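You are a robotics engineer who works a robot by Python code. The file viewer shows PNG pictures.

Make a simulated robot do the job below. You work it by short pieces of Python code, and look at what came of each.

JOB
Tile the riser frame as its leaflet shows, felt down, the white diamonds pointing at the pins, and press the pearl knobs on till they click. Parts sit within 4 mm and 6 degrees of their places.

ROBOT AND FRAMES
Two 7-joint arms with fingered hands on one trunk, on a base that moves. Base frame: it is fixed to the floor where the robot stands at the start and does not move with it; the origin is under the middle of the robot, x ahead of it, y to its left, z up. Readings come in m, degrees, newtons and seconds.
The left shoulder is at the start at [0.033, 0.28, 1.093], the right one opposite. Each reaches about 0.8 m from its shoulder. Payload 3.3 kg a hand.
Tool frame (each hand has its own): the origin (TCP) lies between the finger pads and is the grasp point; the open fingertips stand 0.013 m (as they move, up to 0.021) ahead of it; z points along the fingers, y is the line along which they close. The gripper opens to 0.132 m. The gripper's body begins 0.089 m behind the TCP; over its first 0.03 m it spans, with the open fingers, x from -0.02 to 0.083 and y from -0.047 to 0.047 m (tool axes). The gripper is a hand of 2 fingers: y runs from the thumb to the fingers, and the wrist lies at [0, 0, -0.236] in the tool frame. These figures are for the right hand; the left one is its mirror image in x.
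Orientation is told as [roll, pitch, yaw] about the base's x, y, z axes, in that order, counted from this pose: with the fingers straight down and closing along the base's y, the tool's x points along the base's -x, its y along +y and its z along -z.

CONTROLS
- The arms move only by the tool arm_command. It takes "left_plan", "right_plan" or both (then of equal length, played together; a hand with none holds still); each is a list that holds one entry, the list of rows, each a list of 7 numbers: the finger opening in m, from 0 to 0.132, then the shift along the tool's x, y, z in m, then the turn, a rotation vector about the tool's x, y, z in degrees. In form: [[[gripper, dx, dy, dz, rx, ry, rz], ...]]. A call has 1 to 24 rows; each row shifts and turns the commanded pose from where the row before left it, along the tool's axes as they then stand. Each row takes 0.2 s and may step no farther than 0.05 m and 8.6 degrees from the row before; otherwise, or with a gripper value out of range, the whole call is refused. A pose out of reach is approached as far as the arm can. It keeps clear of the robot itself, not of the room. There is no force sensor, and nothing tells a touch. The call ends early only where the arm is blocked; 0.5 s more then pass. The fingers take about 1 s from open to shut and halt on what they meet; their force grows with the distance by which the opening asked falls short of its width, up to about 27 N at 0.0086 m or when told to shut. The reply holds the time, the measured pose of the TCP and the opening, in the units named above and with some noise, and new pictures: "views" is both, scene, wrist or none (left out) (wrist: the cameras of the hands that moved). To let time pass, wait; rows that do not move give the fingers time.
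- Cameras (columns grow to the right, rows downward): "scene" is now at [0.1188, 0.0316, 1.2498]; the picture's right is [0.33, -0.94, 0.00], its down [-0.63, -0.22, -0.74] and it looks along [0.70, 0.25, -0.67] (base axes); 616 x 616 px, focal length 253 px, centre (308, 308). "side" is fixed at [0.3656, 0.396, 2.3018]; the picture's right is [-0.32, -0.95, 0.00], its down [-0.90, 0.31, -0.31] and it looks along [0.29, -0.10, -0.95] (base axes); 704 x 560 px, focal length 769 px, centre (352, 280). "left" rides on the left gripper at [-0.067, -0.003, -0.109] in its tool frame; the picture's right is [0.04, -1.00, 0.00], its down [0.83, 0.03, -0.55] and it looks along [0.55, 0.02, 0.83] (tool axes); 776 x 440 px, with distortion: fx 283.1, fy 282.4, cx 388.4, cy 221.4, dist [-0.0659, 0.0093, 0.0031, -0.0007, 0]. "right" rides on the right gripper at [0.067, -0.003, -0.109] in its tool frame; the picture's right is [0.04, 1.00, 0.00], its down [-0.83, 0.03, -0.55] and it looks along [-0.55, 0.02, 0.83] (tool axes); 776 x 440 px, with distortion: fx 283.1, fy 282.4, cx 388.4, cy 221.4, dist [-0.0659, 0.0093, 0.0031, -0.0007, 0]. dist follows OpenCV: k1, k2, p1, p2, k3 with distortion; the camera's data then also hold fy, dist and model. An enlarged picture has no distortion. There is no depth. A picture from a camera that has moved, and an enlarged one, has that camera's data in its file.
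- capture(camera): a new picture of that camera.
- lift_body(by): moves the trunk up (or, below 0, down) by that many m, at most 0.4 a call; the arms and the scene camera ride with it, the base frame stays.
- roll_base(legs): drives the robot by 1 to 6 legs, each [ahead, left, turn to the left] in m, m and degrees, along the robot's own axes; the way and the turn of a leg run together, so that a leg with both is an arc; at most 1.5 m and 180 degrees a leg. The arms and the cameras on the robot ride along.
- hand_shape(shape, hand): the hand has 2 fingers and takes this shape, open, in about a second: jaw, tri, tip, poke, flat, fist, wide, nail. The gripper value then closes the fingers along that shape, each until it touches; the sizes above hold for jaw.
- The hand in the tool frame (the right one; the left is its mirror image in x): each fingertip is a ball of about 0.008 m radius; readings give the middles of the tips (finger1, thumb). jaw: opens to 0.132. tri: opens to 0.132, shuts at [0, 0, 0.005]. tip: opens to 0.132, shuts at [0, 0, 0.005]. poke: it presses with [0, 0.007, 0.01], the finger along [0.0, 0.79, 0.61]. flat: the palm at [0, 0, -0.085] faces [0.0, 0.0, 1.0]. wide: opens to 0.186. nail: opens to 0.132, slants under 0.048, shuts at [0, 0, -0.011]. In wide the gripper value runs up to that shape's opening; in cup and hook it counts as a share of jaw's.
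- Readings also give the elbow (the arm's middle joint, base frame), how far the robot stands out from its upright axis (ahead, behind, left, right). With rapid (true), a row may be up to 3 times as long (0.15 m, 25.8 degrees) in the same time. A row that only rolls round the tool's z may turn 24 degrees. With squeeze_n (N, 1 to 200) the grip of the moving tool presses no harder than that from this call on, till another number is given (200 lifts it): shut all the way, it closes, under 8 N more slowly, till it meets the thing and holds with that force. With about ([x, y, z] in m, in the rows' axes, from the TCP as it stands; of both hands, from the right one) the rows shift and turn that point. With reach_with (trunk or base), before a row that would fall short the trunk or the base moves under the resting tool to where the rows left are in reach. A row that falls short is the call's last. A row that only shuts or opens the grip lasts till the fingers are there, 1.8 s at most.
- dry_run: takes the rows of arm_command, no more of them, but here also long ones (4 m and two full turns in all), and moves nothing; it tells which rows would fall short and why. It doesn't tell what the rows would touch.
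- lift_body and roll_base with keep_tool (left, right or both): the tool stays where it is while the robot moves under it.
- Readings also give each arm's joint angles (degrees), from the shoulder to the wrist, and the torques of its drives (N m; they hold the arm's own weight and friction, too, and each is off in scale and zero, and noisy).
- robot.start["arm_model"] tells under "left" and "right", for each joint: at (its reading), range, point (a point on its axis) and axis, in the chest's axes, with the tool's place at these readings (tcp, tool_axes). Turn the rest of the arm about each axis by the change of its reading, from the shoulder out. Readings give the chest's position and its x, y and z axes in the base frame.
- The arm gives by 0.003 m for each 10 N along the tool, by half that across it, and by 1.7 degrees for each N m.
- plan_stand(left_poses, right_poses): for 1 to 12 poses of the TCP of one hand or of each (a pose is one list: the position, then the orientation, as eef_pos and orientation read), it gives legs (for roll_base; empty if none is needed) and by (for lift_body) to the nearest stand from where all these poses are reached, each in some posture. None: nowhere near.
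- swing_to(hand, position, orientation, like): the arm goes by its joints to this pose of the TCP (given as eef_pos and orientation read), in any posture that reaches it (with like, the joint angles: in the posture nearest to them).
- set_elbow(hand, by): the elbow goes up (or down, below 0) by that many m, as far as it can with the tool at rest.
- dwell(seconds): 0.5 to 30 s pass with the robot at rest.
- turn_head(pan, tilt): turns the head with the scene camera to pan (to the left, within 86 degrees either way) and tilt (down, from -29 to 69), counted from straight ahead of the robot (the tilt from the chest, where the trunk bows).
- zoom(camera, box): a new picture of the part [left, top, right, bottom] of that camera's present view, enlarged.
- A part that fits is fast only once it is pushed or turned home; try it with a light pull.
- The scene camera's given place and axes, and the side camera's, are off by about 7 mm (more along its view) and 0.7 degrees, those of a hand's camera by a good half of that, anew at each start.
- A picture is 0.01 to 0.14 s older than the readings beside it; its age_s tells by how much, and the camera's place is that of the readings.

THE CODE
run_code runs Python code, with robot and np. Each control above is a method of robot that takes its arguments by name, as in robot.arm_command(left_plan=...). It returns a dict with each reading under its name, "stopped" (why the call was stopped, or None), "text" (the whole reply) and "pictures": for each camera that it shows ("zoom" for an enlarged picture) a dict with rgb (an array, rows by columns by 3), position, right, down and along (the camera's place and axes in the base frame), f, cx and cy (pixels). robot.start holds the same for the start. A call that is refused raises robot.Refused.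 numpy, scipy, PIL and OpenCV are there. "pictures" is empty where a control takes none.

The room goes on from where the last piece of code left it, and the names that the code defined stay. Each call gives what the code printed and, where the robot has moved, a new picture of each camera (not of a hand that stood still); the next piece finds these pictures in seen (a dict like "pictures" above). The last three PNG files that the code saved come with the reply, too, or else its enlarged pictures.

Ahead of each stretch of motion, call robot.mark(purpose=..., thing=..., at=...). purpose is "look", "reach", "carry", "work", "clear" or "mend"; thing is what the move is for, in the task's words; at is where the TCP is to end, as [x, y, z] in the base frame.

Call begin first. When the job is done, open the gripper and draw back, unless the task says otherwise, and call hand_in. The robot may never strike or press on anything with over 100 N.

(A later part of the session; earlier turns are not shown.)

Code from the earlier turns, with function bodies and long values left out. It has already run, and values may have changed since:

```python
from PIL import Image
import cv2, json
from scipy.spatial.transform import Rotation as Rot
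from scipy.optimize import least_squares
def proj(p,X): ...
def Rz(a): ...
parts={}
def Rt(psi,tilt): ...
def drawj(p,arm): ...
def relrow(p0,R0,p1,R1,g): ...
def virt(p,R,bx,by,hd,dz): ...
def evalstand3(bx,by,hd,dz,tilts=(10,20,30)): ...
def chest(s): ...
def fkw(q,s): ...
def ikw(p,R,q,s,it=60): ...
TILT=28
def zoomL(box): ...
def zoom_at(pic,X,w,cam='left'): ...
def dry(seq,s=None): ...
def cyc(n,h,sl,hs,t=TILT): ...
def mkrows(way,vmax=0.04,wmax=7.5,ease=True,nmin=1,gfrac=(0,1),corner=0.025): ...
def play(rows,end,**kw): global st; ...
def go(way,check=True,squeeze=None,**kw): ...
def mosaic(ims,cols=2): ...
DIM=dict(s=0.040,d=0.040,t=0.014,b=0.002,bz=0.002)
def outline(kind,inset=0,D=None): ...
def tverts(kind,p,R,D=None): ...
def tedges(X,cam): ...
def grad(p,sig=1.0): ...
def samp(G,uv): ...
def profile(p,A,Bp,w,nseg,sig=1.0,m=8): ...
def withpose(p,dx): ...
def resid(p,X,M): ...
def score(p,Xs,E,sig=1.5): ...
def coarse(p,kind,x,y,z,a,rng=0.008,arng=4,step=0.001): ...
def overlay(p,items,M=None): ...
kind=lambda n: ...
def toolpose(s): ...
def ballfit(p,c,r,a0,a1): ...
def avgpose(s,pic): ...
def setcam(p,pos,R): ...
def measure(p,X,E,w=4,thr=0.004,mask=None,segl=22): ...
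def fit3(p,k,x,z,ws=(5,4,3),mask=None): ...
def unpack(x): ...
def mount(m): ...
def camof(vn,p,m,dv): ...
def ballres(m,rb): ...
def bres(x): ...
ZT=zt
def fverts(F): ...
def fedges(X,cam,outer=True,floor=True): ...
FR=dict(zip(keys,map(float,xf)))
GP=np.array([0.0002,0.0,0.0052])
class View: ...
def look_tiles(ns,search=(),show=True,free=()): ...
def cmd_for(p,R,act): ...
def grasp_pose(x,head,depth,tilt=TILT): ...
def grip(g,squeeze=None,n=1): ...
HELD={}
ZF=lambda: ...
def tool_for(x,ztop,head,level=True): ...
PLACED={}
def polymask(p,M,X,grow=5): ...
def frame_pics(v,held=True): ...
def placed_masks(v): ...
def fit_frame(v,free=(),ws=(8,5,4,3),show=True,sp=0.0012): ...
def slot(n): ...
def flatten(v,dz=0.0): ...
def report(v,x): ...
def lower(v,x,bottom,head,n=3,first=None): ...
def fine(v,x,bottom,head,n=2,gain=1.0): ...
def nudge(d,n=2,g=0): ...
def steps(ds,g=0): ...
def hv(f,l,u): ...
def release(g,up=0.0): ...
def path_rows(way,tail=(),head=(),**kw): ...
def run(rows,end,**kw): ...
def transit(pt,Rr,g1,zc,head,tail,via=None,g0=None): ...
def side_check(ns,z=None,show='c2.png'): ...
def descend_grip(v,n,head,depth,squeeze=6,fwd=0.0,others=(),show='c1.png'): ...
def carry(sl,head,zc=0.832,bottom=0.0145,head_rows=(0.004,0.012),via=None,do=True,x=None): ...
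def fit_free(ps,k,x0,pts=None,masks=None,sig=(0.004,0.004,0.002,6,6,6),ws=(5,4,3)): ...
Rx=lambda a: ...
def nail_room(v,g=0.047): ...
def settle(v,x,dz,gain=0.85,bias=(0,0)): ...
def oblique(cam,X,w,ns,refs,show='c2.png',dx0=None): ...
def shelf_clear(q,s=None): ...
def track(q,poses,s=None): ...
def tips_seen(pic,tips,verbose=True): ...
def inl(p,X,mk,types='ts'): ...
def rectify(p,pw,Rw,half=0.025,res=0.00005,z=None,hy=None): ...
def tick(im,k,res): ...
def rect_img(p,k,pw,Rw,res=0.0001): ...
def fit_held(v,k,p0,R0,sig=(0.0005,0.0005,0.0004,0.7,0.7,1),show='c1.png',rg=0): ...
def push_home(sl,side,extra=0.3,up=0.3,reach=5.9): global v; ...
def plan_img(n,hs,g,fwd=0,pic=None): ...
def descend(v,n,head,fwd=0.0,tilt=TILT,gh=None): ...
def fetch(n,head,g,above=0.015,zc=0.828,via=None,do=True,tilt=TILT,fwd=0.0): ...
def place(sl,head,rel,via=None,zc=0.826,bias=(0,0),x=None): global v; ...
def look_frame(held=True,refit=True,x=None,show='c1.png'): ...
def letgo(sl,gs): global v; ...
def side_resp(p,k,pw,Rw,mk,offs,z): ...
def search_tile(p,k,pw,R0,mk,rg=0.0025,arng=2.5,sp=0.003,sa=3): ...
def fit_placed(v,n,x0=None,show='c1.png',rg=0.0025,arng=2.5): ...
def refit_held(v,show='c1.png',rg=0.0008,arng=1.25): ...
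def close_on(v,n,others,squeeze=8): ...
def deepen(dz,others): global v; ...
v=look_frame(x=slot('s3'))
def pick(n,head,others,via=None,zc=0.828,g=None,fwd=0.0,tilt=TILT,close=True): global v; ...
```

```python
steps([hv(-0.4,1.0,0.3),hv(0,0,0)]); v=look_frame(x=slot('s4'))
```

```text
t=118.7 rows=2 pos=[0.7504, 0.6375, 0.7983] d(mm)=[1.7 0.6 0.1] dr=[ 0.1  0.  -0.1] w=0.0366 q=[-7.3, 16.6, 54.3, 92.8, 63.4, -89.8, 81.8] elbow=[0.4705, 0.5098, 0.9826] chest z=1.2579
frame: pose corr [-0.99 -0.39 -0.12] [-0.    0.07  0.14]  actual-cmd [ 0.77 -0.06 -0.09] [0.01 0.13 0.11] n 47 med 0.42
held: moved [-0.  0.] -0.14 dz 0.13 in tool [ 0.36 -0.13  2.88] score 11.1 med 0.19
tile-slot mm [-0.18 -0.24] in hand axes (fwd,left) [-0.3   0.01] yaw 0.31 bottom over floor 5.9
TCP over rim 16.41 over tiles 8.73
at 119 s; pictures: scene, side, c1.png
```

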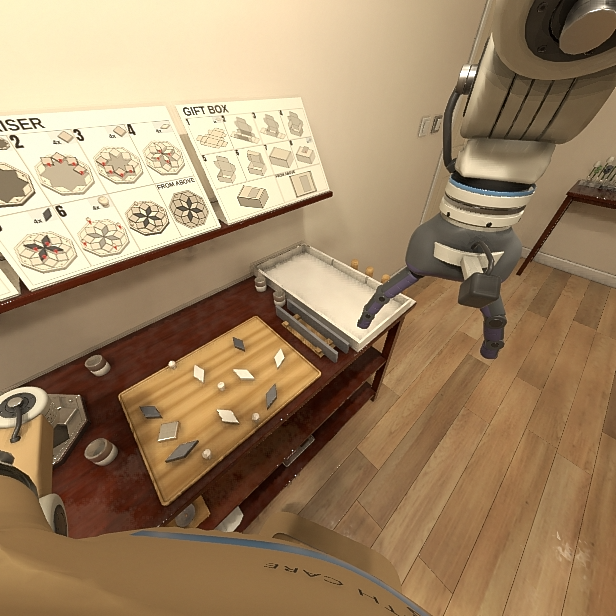

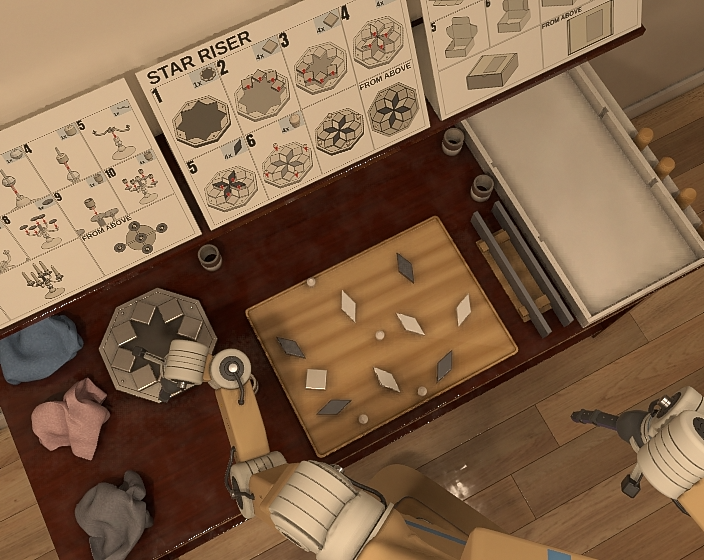

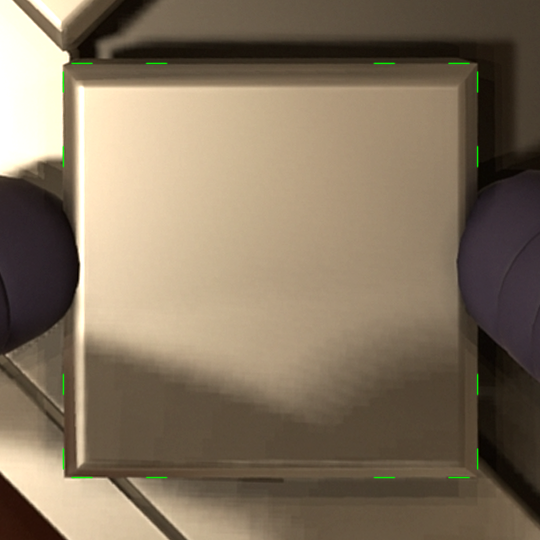

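```python
letgo('s4',[0.0378,0.041,0.0442])
for tl in (28,20,12):
    print(tl,fetch('S7',parts['S7'][2],0.051,do=False,via=(0.08,0),zc=0.832,tilt=tl))
```

```text
t=119.7 rows=3 pos=[0.7504, 0.6375, 0.7984] d(mm)=[1.7 0.6 0.2] dr=[ 0.1  0.  -0.1] w=0.0434 q=[-7.3, 16.6, 54.2, 92.8, 63.4, -89.8, 81.8] elbow=[0.4705, 0.5098, 0.9826] chest z=1.2579
[[0.0004, 0.0291, 0.0045], [0.0005, -0.0301, 0.0046]]
frame: pose corr [-0.99 -0.44 -0.15] [-0.01  0.07  0.12]  actual-cmd [ 0.82 -0.12  0.03] [0.   0.13 0.1 ] n 47 med 0.4
TCP over rim 16.53 over tiles 8.85
s4 off (radial,ccw) mm [-0.32 -0.22] yaw 0.65 seen [6, 6, 4, 6] score 13.3 med 0.24
moved on release (fwd,left) [ 0.69 -0.09]
28 ("left hand would fall short: row 13, 14, 15, 16, 17 (row 13: the arm would meet the robot's body; short by 0.031 m and 5.0 degrees; another posture of the arm reaches the last pose; with reach_with the robot looks for a place from which the rows are in reach)", 17)
20 ("left hand would fall short: row 17 (row 17: the arm would meet the robot's body; short by 0.015 m and 0.0 degrees; another posture of the arm reaches the last pose; with reach_with the robot looks for a place from which the rows are in reach)", 17)
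12 ('every row is in reach', 17)
at 120 s; pictures: scene, left, side, c1.png
```

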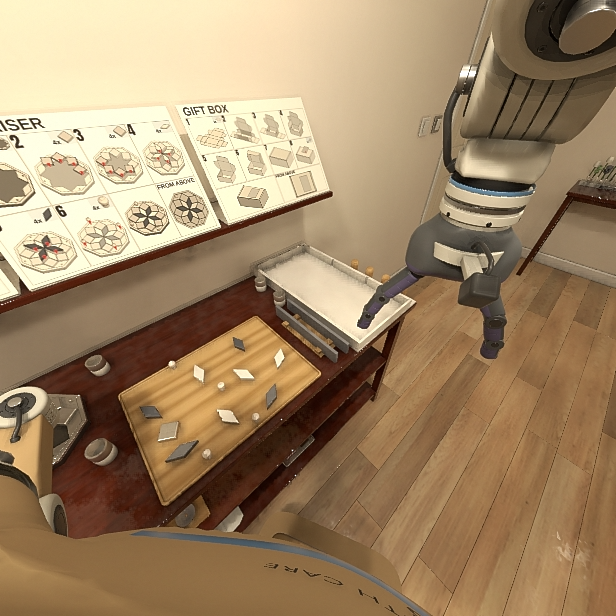

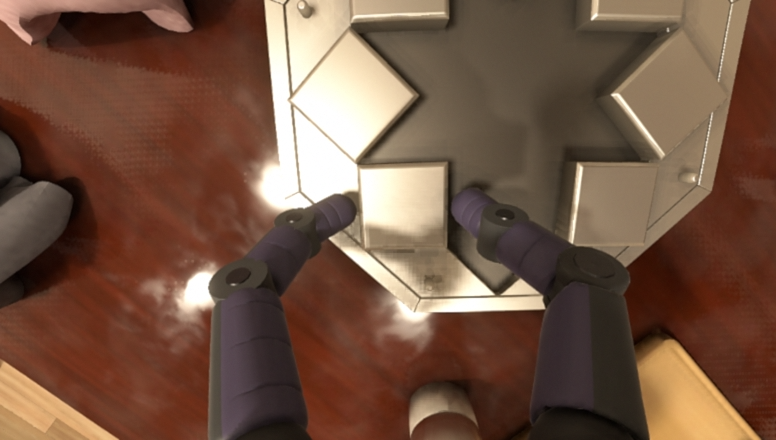

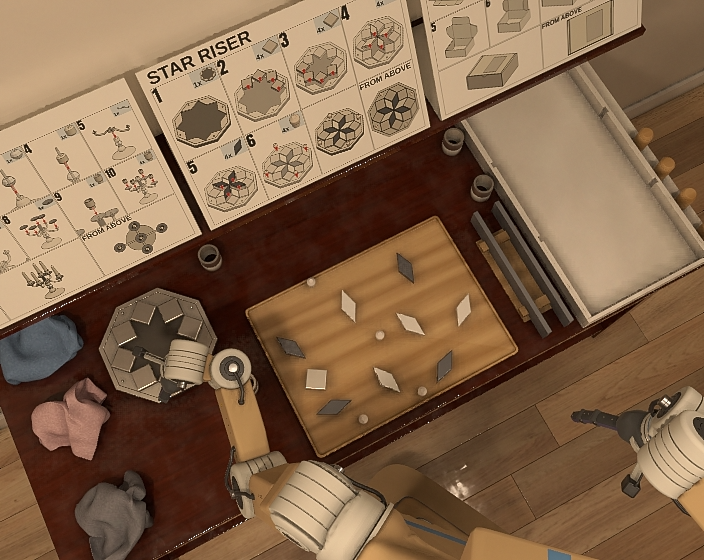

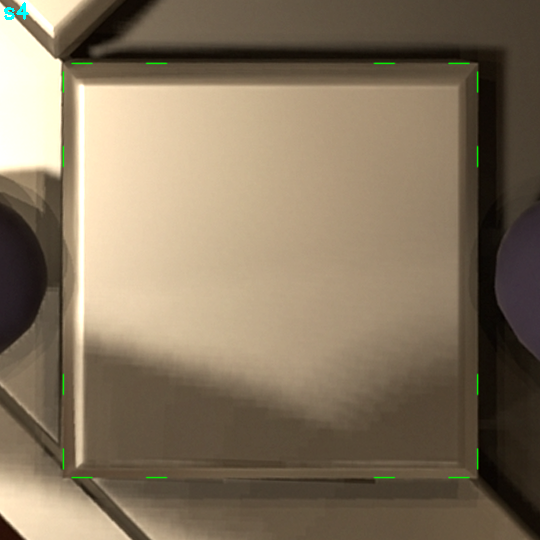

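```python
names=['Rt','play','run','go','transit','steps','hv','grip','fetch','descend','close_on','pick','deepen','carry','place','settle','look_frame','report','refit_held','letgo','fit_placed','push_home','look_tiles','side_check','oblique','tool_for','cmd_for','slot','shelf_clear']
THING='eighth square tile'
ok=pick('S7',parts['S7'][2],['D2','D3'],via=(0.08,0),zc=0.832,tilt=12)
print(ok)
```

```text
t=123.2 rows=16 pos=[0.6515, 0.3695, 0.7962] d(mm)=[-0.2  1.1 -0.4] dr=[ 0.1 -0.   0. ] w=0.0506 q=[-18.0, 3.6, 18.1, 124.1, 46.1, -97.8, 60.4] elbow=[0.3833, 0.4991, 0.9742] chest z=1.2595
pose corr [-0.88 -0.11 -0.31] [-0.02  0.02 -0.01]  actual-cmd [-1.49  1.21 -0.3 ] [ 0.08 -0.07  0.02]
  S7 [  0.6519   0.3685 -22.5621] vs map [-0.2  -0.13 -0.38] n 64 med 0.23
  D2 [ 0.7305  0.3982 35.3964] vs map [ 0.03  0.06 -0.28] n 64 med 0.43
  D3 [  0.5878   0.3518 -86.5208] vs map [ 0.1  -0.04  0.16] n 61 med 0.76
t=124.2 rows=3 pos=[0.6518, 0.3681, 0.7813] d(mm)=[-0.7  0.5 -0.1] dr=[ 0.1 -0.   0. ] w=0.0506 q=[-16.2, 0.3, 20.0, 120.8, 46.9, -94.5, 56.0] elbow=[0.3718, 0.4845, 0.9706] chest z=1.2595
pose corr [-0.26  0.03 -0.48] [-0.03  0.03 -0.01]  actual-cmd [-1.02  0.97 -0.36] [ 0.05 -0.02  0.06]
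  S7 [  0.652    0.3688 -22.5367] vs map [0.12 0.3  0.03] n 64 med 0.2
  D2 [ 0.7303  0.3981 35.6626] vs map [-0.17 -0.08 -0.01] n 63 med 0.29
  D3 [  0.588    0.3519 -86.4971] vs map [0.29 0.07 0.18] n 62 med 0.53
grip height 1.7
t=125.3 rows=1 pos=[0.6519, 0.3685, 0.7808] d(mm)=[-0.6  0.9 -0.6] dr=[ 0.1 -0.  -0.1] w=0.0383 q=[-16.1, 0.1, 20.2, 120.7, 46.9, -94.4, 55.6] elbow=[0.3738, 0.4835, 0.972] chest z=1.2595
[[0.0009, 0.0262, 0.0051], [0.0003, -0.027, 0.0046]]
pose corr [-0.19 -0.06 -0.39] [-0.01  0.05  0.02]  actual-cmd [-0.8   1.27 -0.77] [0.08 0.   0.02]
  D2 [ 0.7304  0.398  35.6635] vs map [-0.11 -0.18 -0.01] n 64 med 0.3
  D3 [  0.5879   0.3521 -86.6301] vs map [0.17 0.2  0.05] n 51 med 0.6
held: moved [ 0.69 -0.25] -0.06 dz 0.31 in tool [-0.6   0.04  1.99] score 8.3 med 0.43
TCP over top 1.82
True
at 125 s; pictures: scene, left, side, c0.png, c1.png
```

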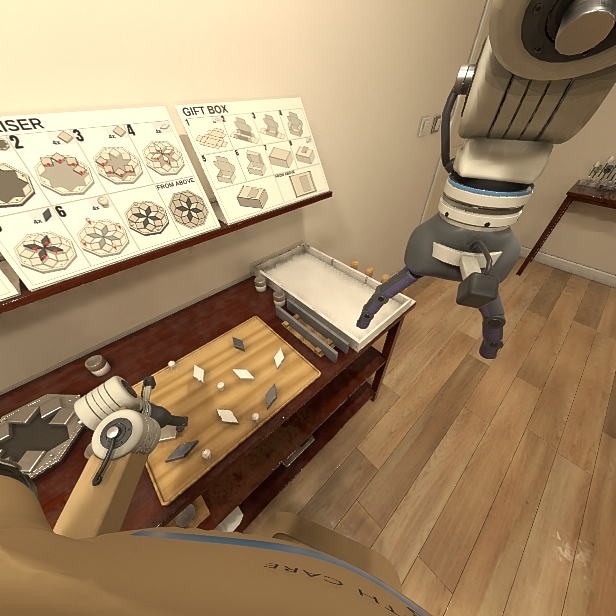

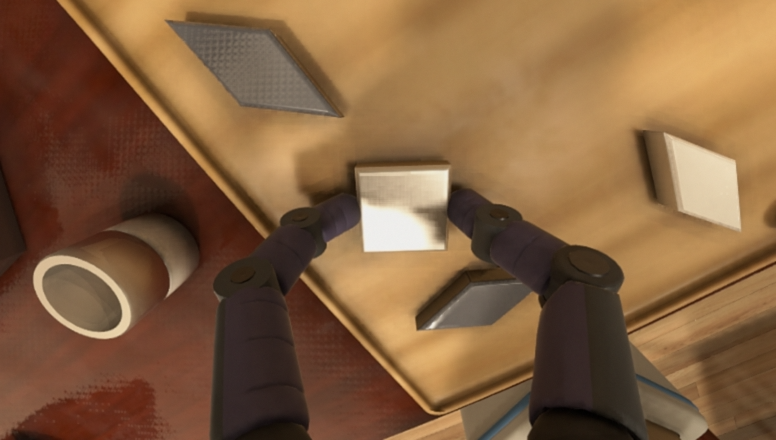

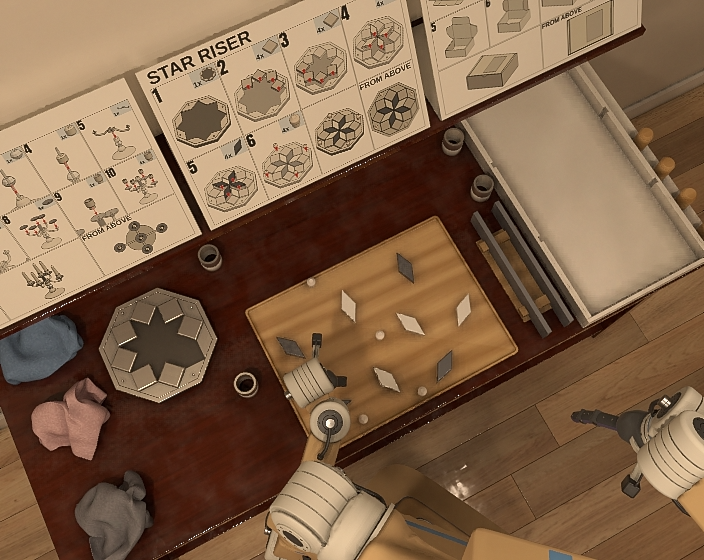

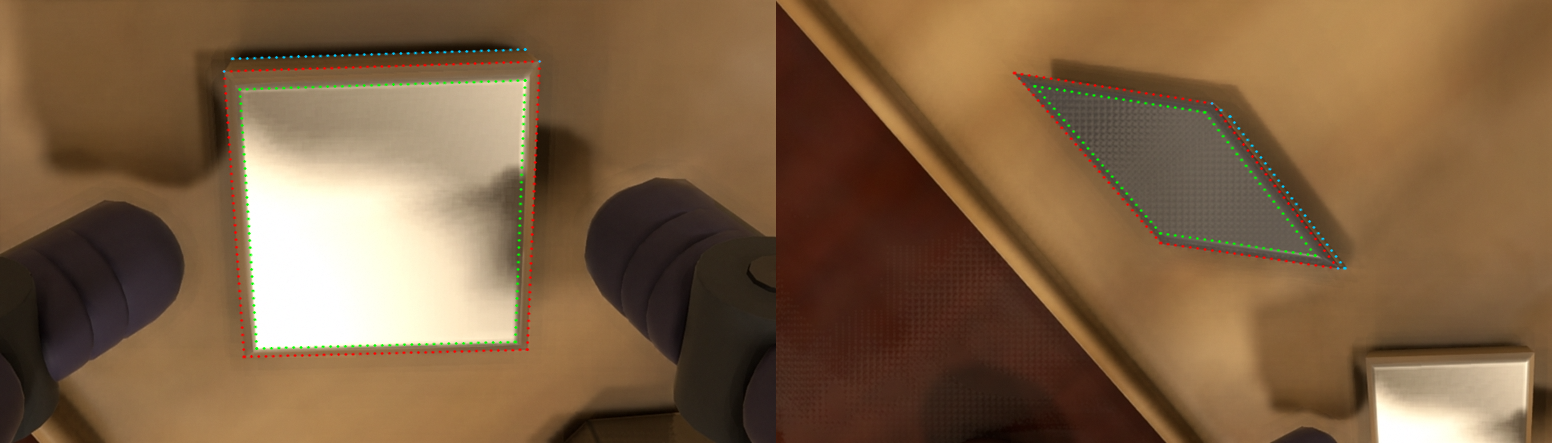

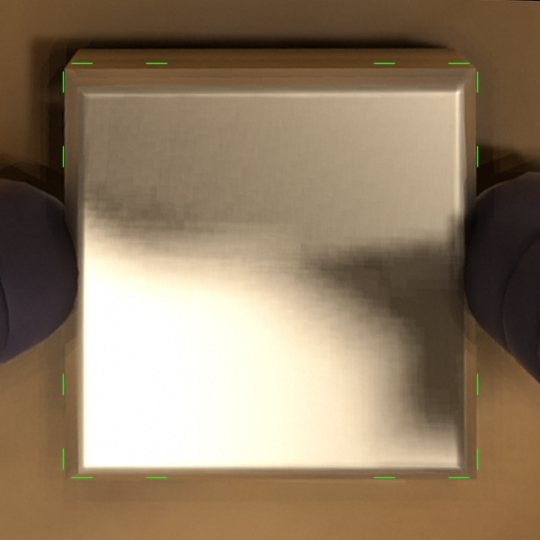

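```python
print(carry('s5',9,zc=0.832,via=(0.07,0),do=False))
place('s5',9,FR['zr']+0.0165,via=(0.07,0),zc=0.832)
```

```text
('every row is in reach', 13)
t=128.4 rows=13 pos=[0.7777, 0.5897, 0.8048] d(mm)=[-1.  -0.3 -0.6] dr=[ 0.2  0.1 -0. ] w=0.0376 q=[2.8, 17.4, 64.7, 90.4, 48.9, -97.6, 39.5] elbow=[0.5015, 0.4776, 0.9929] chest z=1.2579
shelf [0.145 0.081]
frame: pose corr [ 0.51 -0.18  0.3 ] [0.01 0.   0.05]  actual-cmd [ 0.07 -0.77  0.16] [ 0.22  0.14 -0.03] n 35 med 0.12
held: moved [-0.42  0.07] 0.04 dz -0.53 in tool [-0.21  0.18  1.91] score 10.8 med 0.17
tile-slot mm [ 0.14 -1.29] in hand axes (fwd,left) [-0.08 -1.3 ] yaw 0.01 bottom over floor 14.36
TCP over rim 23.86 over tiles 16.18
ask [-0.12  1.03] -7.36 0
t=129.3 rows=3 pos=[0.7791, 0.5915, 0.7969] d(mm)=[ 0.5  0.4 -1.1] dr=[0.2 0.1 0.1] w=0.0376 q=[4.1, 16.8, 66.4, 89.0, 48.2, -95.6, 38.1] elbow=[0.5025, 0.473, 0.9898] chest z=1.2579
frame: pose corr [ 0.14 -0.11  0.06] [-0.    0.    0.02]  actual-cmd [-0.3  -0.04 -0.14] [0.18 0.17 0.04] n 33 med 0.11
held: moved [-0.01  0.03] -0.0 dz -0.5 in tool [-0.21  0.21  1.91] score 11.1 med 0.16
tile-slot mm [-0.34  0.51] in hand axes (fwd,left) [-0.25  0.56] yaw 0.07 bottom over floor 6.7
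TCP over rim 16.2 over tiles 8.52
at 129 s; pictures: scene, left, side, c1.png
```

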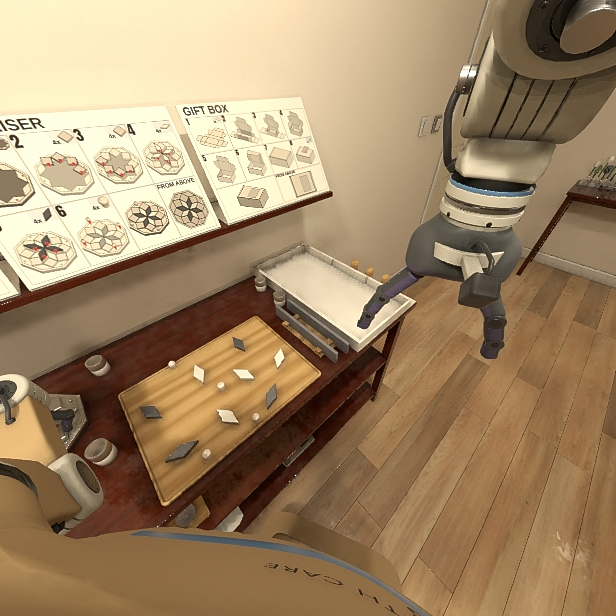

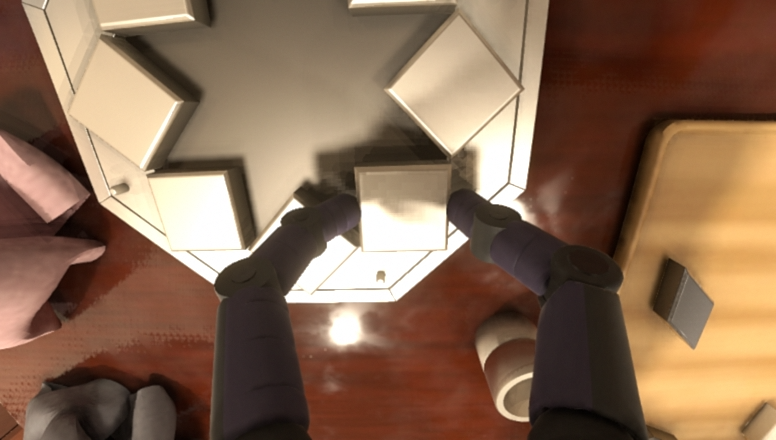

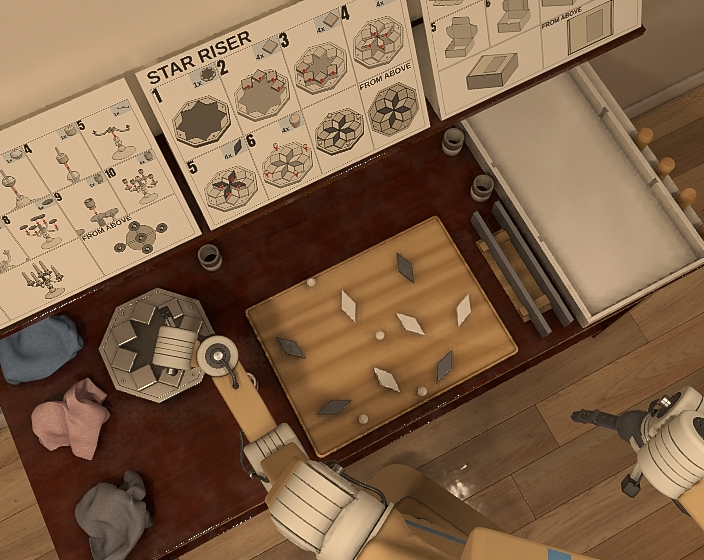

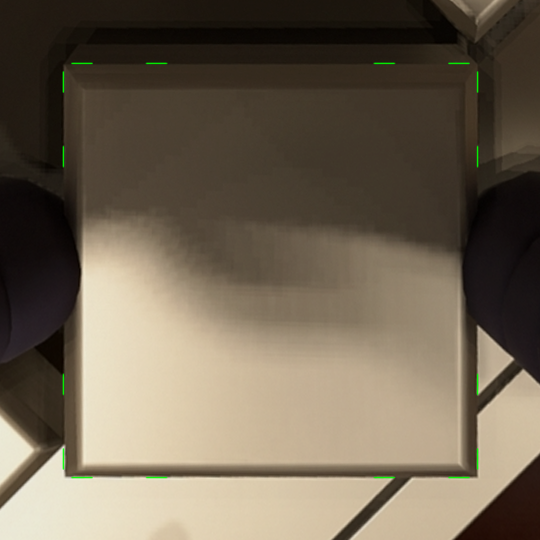

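```python
letgo('s5',[0.0378,0.041,0.0442])
ims=[]
for n in ['s4','s6','s3','s2','s7']:
    try:
        x,im=fit_placed(v,n,PLACED[n],show=None,rg=0.0015); ims.append(im)
    except Exception as e: print(n,e)
Image.fromarray(mosaic(ims,3)).save('c2.png')
```

```text
t=130.4 rows=3 pos=[0.7792, 0.5917, 0.7972] d(mm)=[ 0.6  0.6 -0.8] dr=[0.3 0.1 0.1] w=0.0437 q=[4.0, 16.8, 66.3, 89.1, 48.3, -95.6, 38.2] elbow=[0.5031, 0.4728, 0.9905] chest z=1.2579
[[-0.0001, 0.0298, 0.0053], [-0.0002, -0.0308, 0.0049]]
frame: pose corr [ 0.12 -0.22  0.14] [0.   0.   0.01]  actual-cmd [-0.19  0.05  0.23] [0.27 0.17 0.02] n 33 med 0.1
TCP over rim 16.56 over tiles 8.89
s5 off (radial,ccw) mm [-0.49 -0.25] yaw 0.08 seen [6, 6, 6, 6] score 16.0 med 0.18
moved on release (fwd,left) [ 0.42 -0.04]
s4 off (radial,ccw) mm [-0.07 -0.47] yaw 0.78 seen [1, 0, 0, 6] score 6.3 med 0.28
s6 off (radial,ccw) mm [ 0.39 -0.13] yaw -0.81 seen [6, 6, 6, 6] score 14.8 med 0.2
s3 off (radial,ccw) mm [0.7  0.33] yaw -0.08 seen [5, 6, 6, 4] score 13.2 med 0.27
s2 off (radial,ccw) mm [0.34 0.17] yaw 0.6 seen [6, 6, 6, 6] score 16.7 med 0.22
s7 off (radial,ccw) mm [0.75 0.05] yaw 0.04 seen [0, 6, 0, 0] score 4.3 med 0.23
at 130 s; pictures: scene, left, side, c1.png, c2.png
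```

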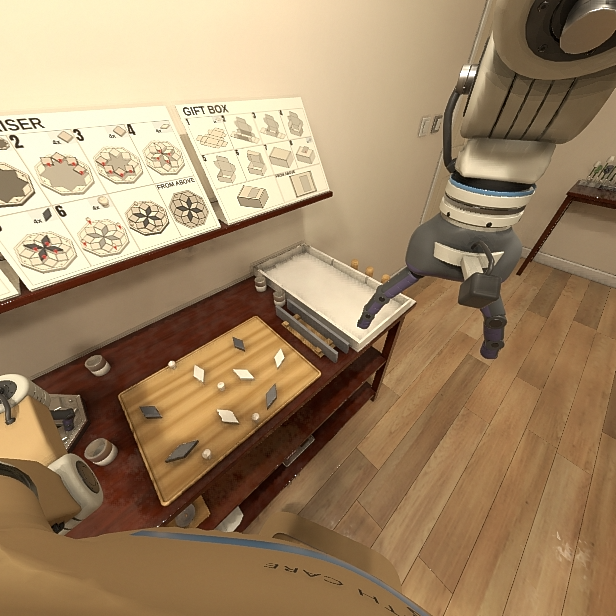

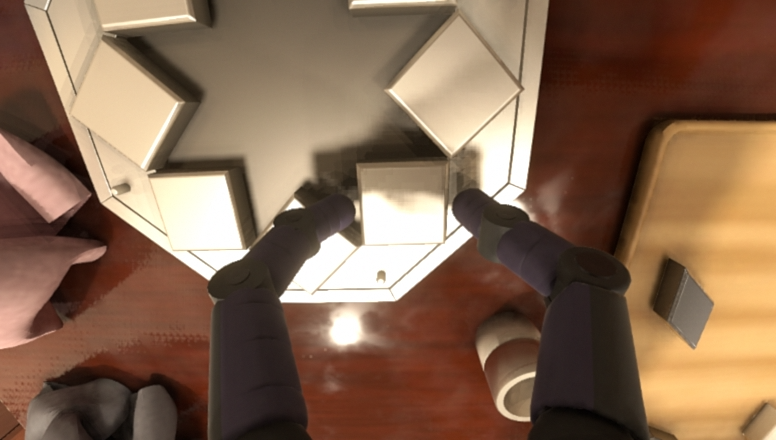

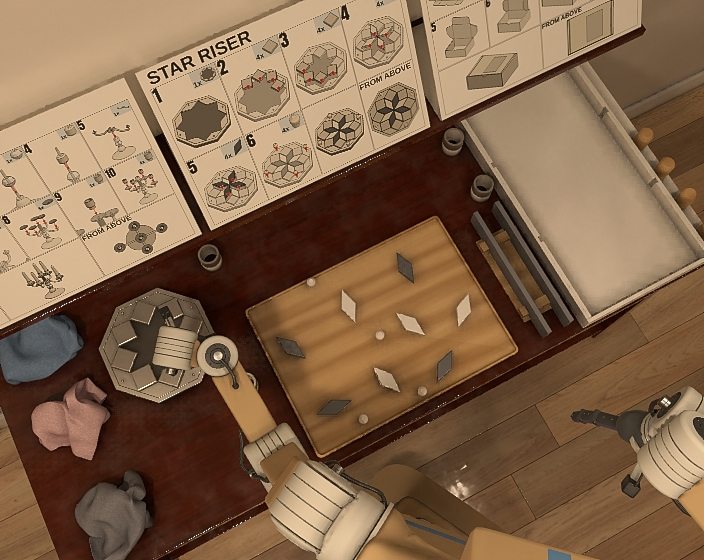

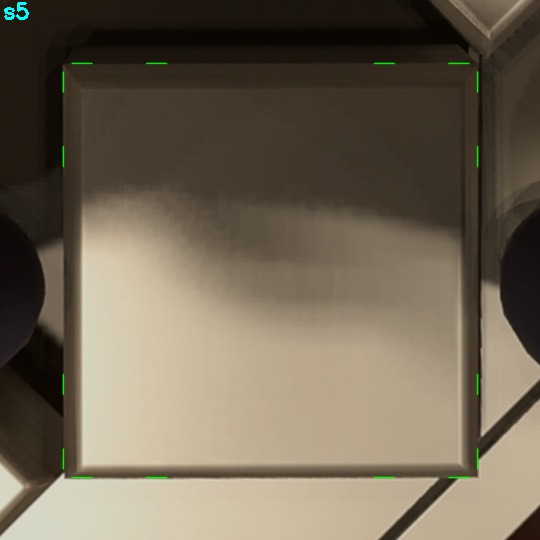

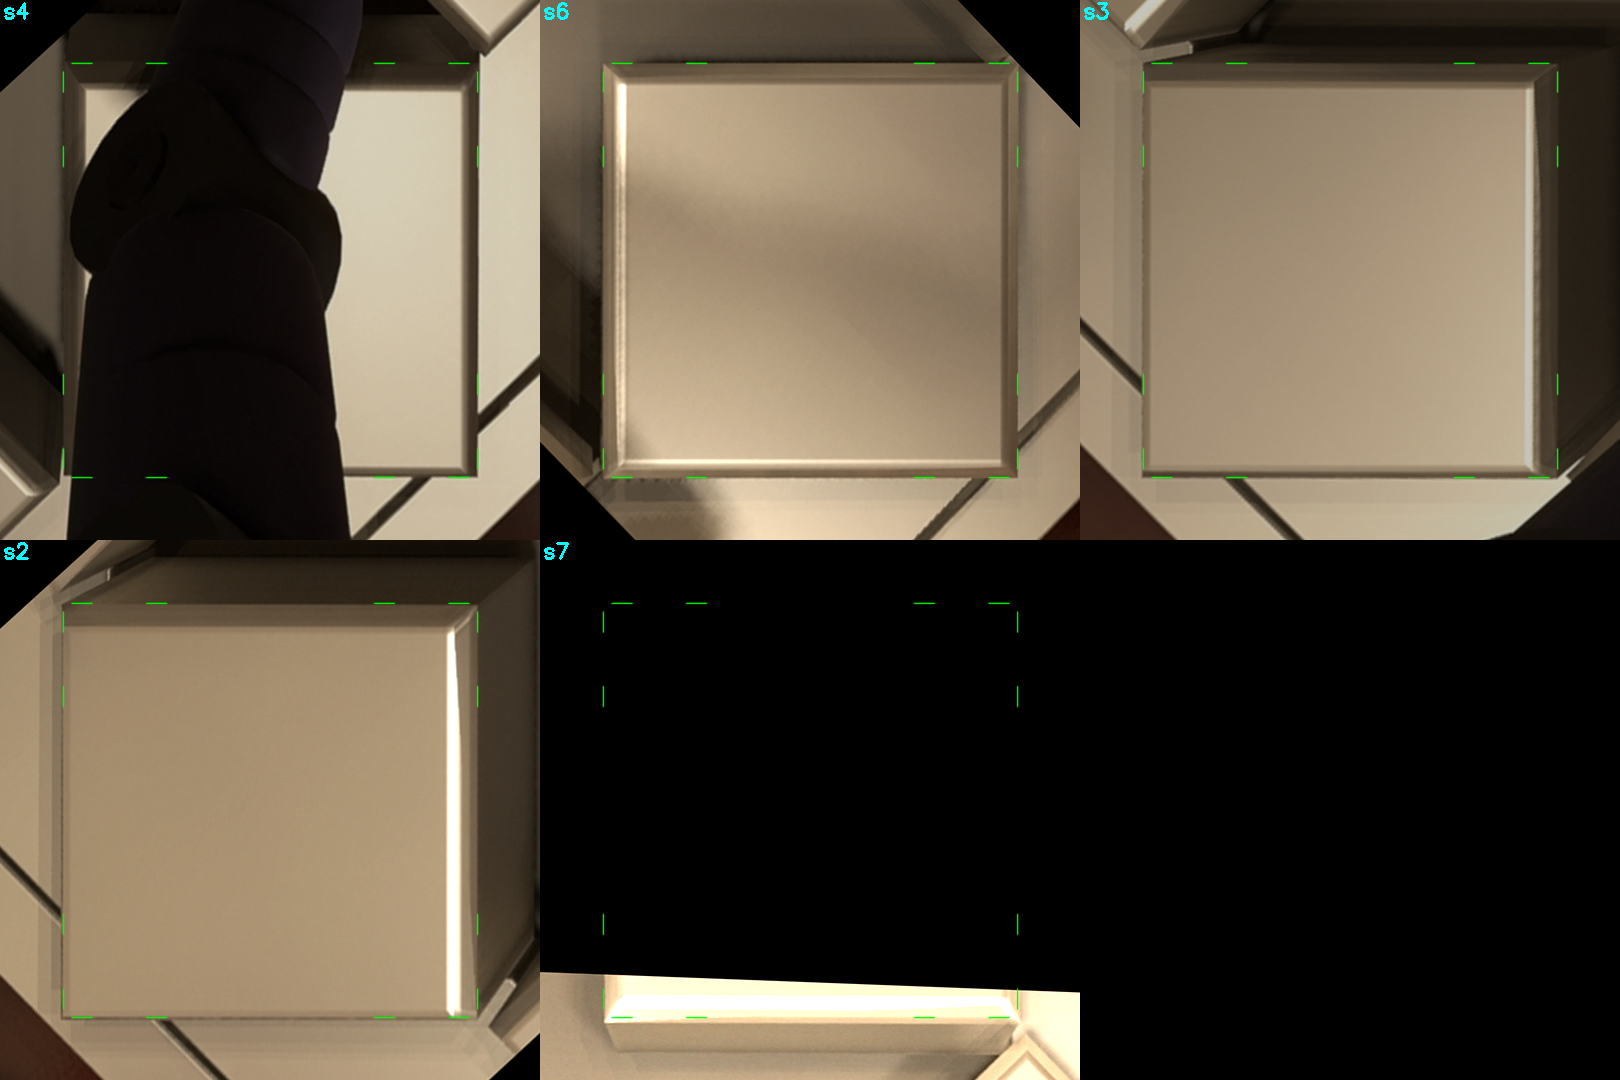

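```python
def corners(n,x): return outline(kind(n))@Rz(x[2])[:2,:2].T+x[:2]
def gaps(sl,x,P=None):
    """gap (mm) at both ends of each side of the tile sl at x, to the neighbour that lies along it"""
    P=P or PLACED; C=corners(sl,np.array(x)); out={}
    for n,y in P.items():
        if n==sl or n[0]=='k': continue
        D=corners(n,np.array(y))
        for i in range(4):
            a,b=C[i],C[(i+1)%4]
            for j in range(4):
                c,d=D[j],D[(j+1)%4]
                if np.linalg.norm((a+b)/2-(c+d)/2)<0.007:
                    e=(d-c)/np.linalg.norm(d-c); nr=np.array([e[1],-e[0]]); out[n]=np.array([(a-c)@nr,(b-c)@nr])*1e3
    return out
def aim(sl,gap=0.7):
    x0=slot(sl)
    def res(d):
        G=gaps(sl,x0+d*[1e-3,1e-3,1]); return np.r_[np.concatenate([g-(gap if sl[0]=='w' else 1.0) for g in G.values()]),d*[0.03,0.03,0.5 if sl[0]=='w' else 0.05]]
    return x0+least_squares(res,np.zeros(3)).x*[1e-3,1e-3,1]
def show_gaps(sl,x): print('gaps',sl,{n:g.round(2).tolist() for n,g in gaps(sl,x).items()})
def tile_meas(v,n,x0,rg=0.0012,arng=1.5):
    k=kind(n); zt=ZF()+DIM['t']+0.0004; c=v.cam(v.full0); X=np.array([x0[0],x0[1],zt]); dist=(X-c['position'])@c['along']; u=proj(c,X)[0]
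    if not(40<u[0]<736 and 25<u[1]<420): return None
    p=v.zoom(n,X,min(500,max(135,283*(0.105 if k=='S' else 0.145)/dist))); mk=v.mask(v.z[n])
    if HELD.get('on'): polymask(p,mk,tverts(HELD['k'],v.p+v.R@HELD['p'],v.R@HELD['R']))
    model=lambda x:tverts(k,np.array([x[0],x[1],zt]),Rz(x[2])); E=[e for e in tedges(model(x0),p['position']) if e[2] in 'ts']
    tot,a,d,ns=search_tile(p,k,X,Rz(x0[2]),mk,rg,arng,sp=0.001,sa=1.5); x=np.array(x0)+[d[0],d[1],a]; x1=x.copy()
    if (ns[0]+ns[2])<4 or (ns[1]+ns[3])<4: return None
    for w_ in (2,2):
        M=measure(p,model(x),E,w_,mask=mk)
        if len(M)<8: return None
        M[M[:,0]<4,4]*=0.4
        x=least_squares(lambda x:np.r_[0.6*resid(p,model(x),M),(x-x1)/[0.0002,0.0002,0.3]],x,x_scale=[1e-3,1e-3,1],loss='soft_l1').x
    im=rect_img(p,k,np.array([x[0],x[1],zt]),Rz(x[2]),res=0.00016); cv2.putText(im,n,(3,18),0,0.7,(0,255,255),2)
    return x,ns,tot,im
def look_all(held=True,x=None,sl=None,learn=0.4,show='c2.png',skip=()):
    """the frame first, then the tiles that lie in it: their common shift and scale correct the hand's place"""
    v=View(); frame_pics(v,held); placed_masks(v); fit_frame(v); T={}
    for n,y in PLACED.items():
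        if n[0]=='k' or n in skip: continue
        t=tile_meas(v,n,y)
        if t is not None: T[n]=t
    if len(T)>=3:
        c=np.array(v.cam(v.full0)['position']); h=c[2]-ZF()-DIM['t']; N=list(T); Pm=np.array([T[n][0][:2] for n in N]); P0=np.array([PLACED[n][:2] for n in N]); w=np.array([min(1,sum(T[n][1])/22)*min(1,T[n][2]/11) for n in N])/(1+(np.linalg.norm(P0-v.p[:2],axis=1)/0.1)**2)
        f=lambda d:(Pm-c[:2])@Rz(d[3])[:2,:2].T*(1+d[2]*1e-3/h)+c[:2]+d[:2]*1e-3
        d=least_squares(lambda d:np.r_[((f(d)-P0)*1e3*w[:,None]/0.15).ravel(),d/[0.6,0.6,0.4,0.15]],np.zeros(4),loss='soft_l1').x
        v.p=Rz(d[3])@(v.p-c)+c+d[:3]*1e-3; v.R=Rz(d[3])@v.R; Pn=f(d)
        print('tiles: corr',d.round(2),{n:np.r_[(Pn[i]-P0[i])*1e3,T[n][0][2]+d[3]-PLACED[n][2]].round(1).tolist() for i,n in enumerate(N)})
        for i,n in enumerate(N): PLACED[n]=np.array(PLACED[n])+learn*w[i]*(np.r_[Pn[i],T[n][0][2]+d[3]]-PLACED[n])
        if show: Image.fromarray(mosaic([T[n][3] for n in N],5)).save(show)
    v.T=T
    if held:
        refit_held(v)
        if sl: x=aim(sl); pw,Rw=v.held; show_gaps(sl,[pw[0],pw[1],Rot.from_matrix(Rw).as_euler('xyz',degrees=True)[2]])
        if x is not None: report(v,x)
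    print('TCP over tiles',round((v.p[2]-ZF()-DIM['t'])*1e3,2))
    return v
v=look_all(held=False)
for sl in ['w0','w1','w2','w3']:
    x=aim(sl); print(sl,((x-slot(sl))*[1e3,1e3,1]).round(2)); show_gaps(sl,x); show_gaps(sl,slot(sl))
for n,h in [('W2',parts['W2'][2]-22.5),('W4',parts['W4'][2]-22.5),('W1',parts['W1'][2]+22.5),('W3',parts['W3'][2]+22.5)]:
    for tl in (28,20,12): print(n,round(h),tl,fetch(n,h,0.039,zc=0.832,via=(0.06,0),tilt=tl,do=False))
print(side_check(['W1','W2','W3','W4']))
```

```text
frame: pose corr [ 0.12 -0.22  0.14] [0.   0.   0.01]  actual-cmd [-0.19  0.05  0.23] [0.27 0.17 0.02] n 33 med 0.11
tiles: corr [-0.07  0.02 -0.2  -0.06] {'s6': [0.2, -0.1, -0.3], 's2': [-0.1, -0.1, -0.2], 's3': [-0.3, 0.0, -0.2], 's5': [-0.0, 0.1, -0.1]}
TCP over tiles 8.68
w0 [0.68 0.01 0.19]
gaps w0 {'s0': [0.76, 0.64], 's1': [0.7, 0.7]}
gaps w0 {'s0': [1.33, 1.07], 's1': [0.71, 0.58]}
w1 [ 0.01 -0.12  0.22]
gaps w1 {'s2': [0.86, 0.54], 's3': [0.62, 0.78]}
gaps w1 {'s2': [0.79, 0.31], 's3': [0.76, 0.77]}
w2 [1.2  1.14 0.23]
gaps w2 {'s4': [0.85, 0.55], 's5': [0.63, 0.77]}
gaps w2 {'s4': [0.54, 0.07], 's5': [-0.16, -0.18]}
w3 [-0.14  0.09 -0.34]
gaps w3 {'s6': [0.54, 0.86], 's7': [0.74, 0.66]}
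gaps w3 {'s6': [0.52, 1.07], 's7': [0.41, 0.58]}
W2 10 28 ('every row is in reach', 18)
W2 10 20 ('every row is in reach', 18)
W2 10 12 ('every row is in reach', 18)
W4 5 28 ('every row is in reach', 16)
W4 5 20 ('every row is in reach', 16)
W4 5 12 ('every row is in reach', 16)
W1 25 28 ('every row is in reach', 15)
W1 25 20 ('every row is in reach', 15)
W1 25 12 ('every row is in reach', 15)
W3 -14 28 ('every row is in reach', 20)
W3 -14 20 ('every row is in reach', 20)
W3 -14 12 ('every row is in reach', 20)
side: W1 [0.7763 0.2592 2.691 ] [ 0.12 -0.08 -0.17] n 32 med 0.11
side: W2 [ 0.7004  0.1509 32.4927] [-0.17 -0.07  0.06] n 38 med 0.23
side: W3 [  0.6938   0.0364 -36.8955] [-0.34  0.3  -0.18] n 38 med 0.22
side: W4 [ 0.607   0.235  27.9837] [-0.19  0.02  0.36] n 44 med 0.23
{'W1': array([0.7763, 0.2592, 2.691 ]), 'W2': array([ 0.7004,  0.1509, 32.4927]), 'W3': array([  0.6938,   0.0364, -36.8955]), 'W4': array([ 0.607 ,  0.235 , 27.9837])}
at 130 s; pictures: scene, side, c2.png
```

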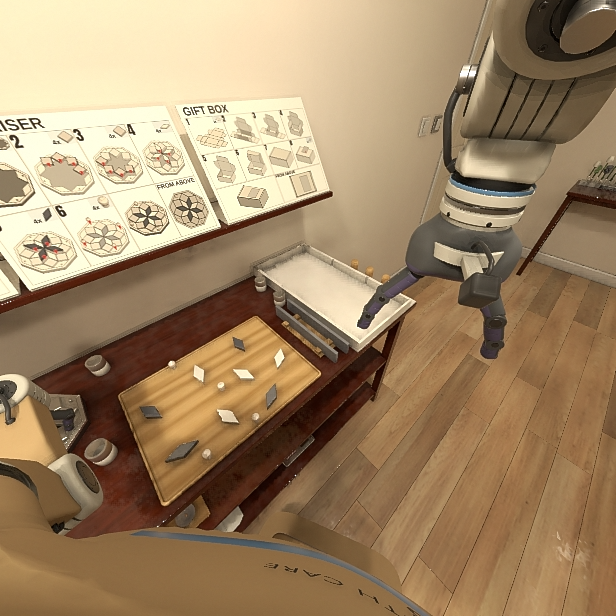

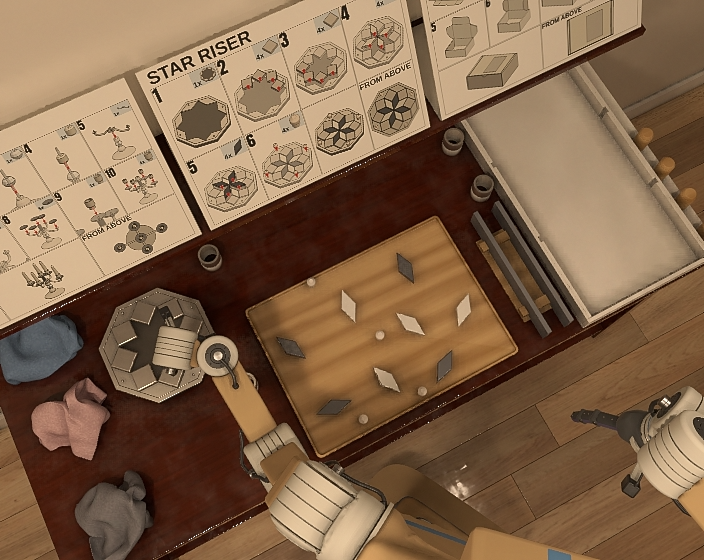

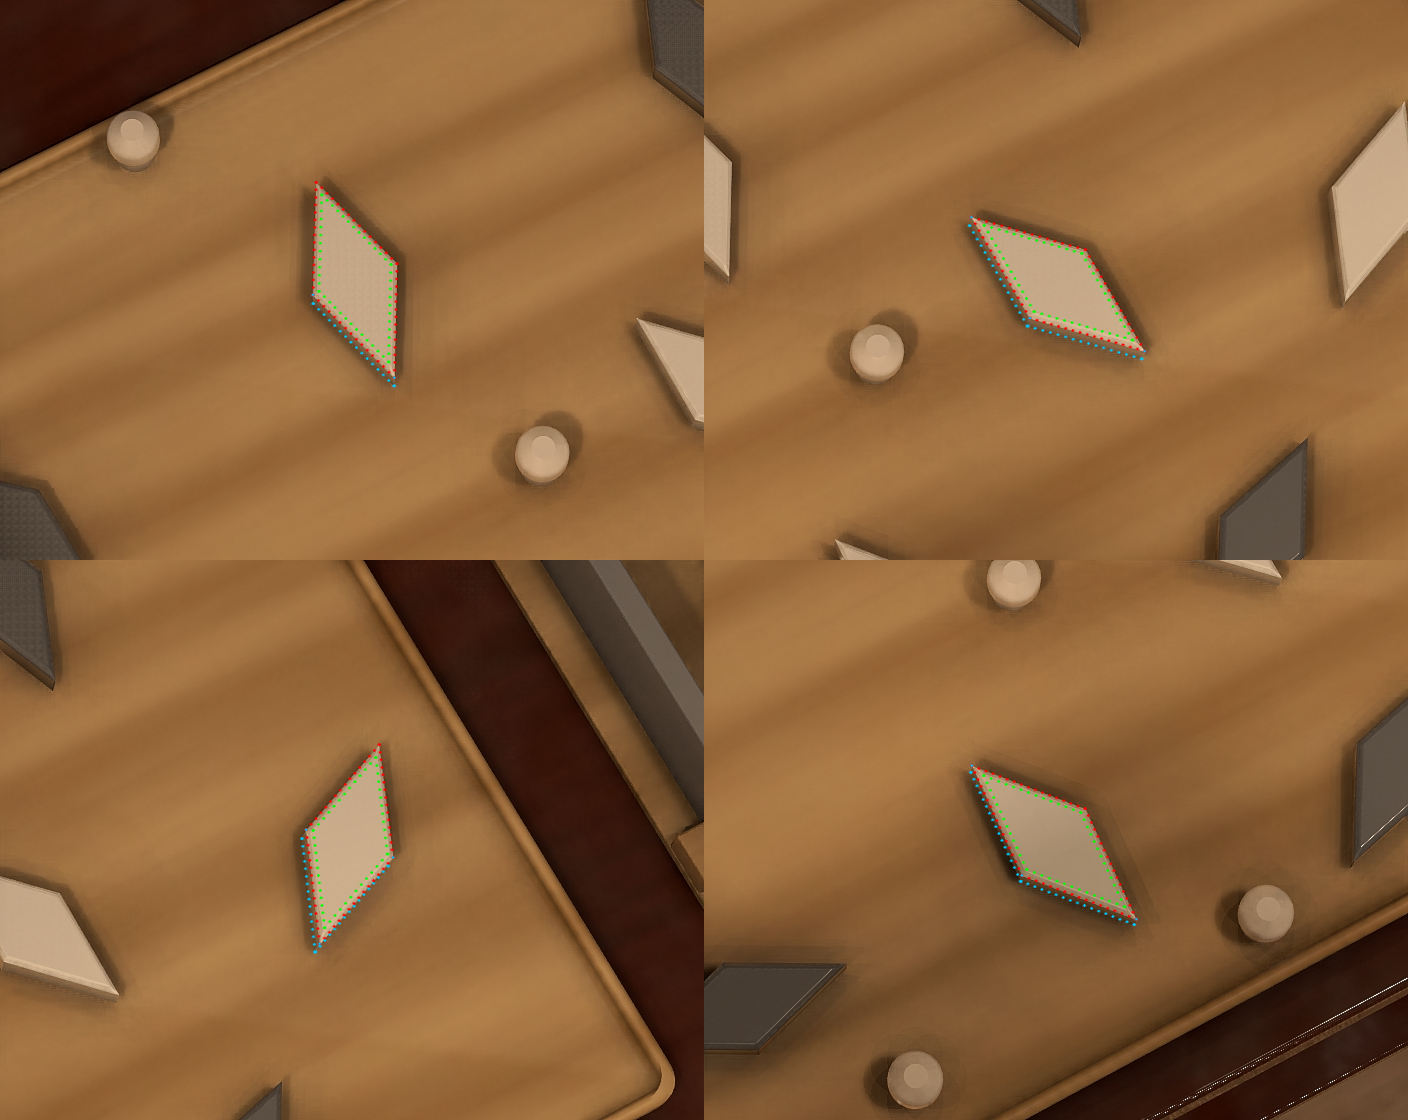

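```python
push_home('s5',+1,extra=0.25,up=0.3,reach=5.8)
v=look_all(held=False)
x=aim('w2'); print(((x-slot('w2'))*[1e3,1e3,1]).round(2)); show_gaps('w2',slot('w2'))
```

```text
ball [ 0.1 30.2  4.2] tile off [0.18 0.56 0.  ] move 3.96
t=131.1 rows=3 pos=[0.7805, 0.5875, 0.7984] d(mm)=[1.2 0.3 0.1] dr=[ 0.3  0.1 -0. ] w=0.0443 q=[3.9, 16.8, 65.3, 89.3, 48.5, -95.8, 38.8] elbow=[0.5049, 0.4729, 0.9885] chest z=1.2579
frame: pose corr [-0.4  -0.42 -0.57] [-0.02  0.01  0.02]  actual-cmd [0.37 0.31 0.55] [0.27 0.15 0.02] n 32 med 0.09
TCP over rim 17.19 over tiles 9.51
s5 off (radial,ccw) mm [-0.43 -0.17] yaw -0.0 seen [6, 3, 6, 6] score 14.7 med 0.25
frame: pose corr [-0.4  -0.42 -0.56] [-0.02  0.01  0.02]  actual-cmd [0.37 0.31 0.55] [0.27 0.15 0.02] n 32 med 0.09
tiles: corr [-0.09  0.01 -0.23 -0.07] {'s6': [0.2, -0.1, -0.1], 's2': [-0.1, -0.1, -0.1], 's3': [-0.2, -0.0, -0.2], 's5': [-0.0, 0.1, 0.0]}
TCP over tiles 9.28
[1.13 1.03 0.22]
gaps w2 {'s4': [0.54, 0.07], 's5': [-0.08, -0.08]}
at 131 s; pictures: scene, left, side, c1.png, c2.png
```

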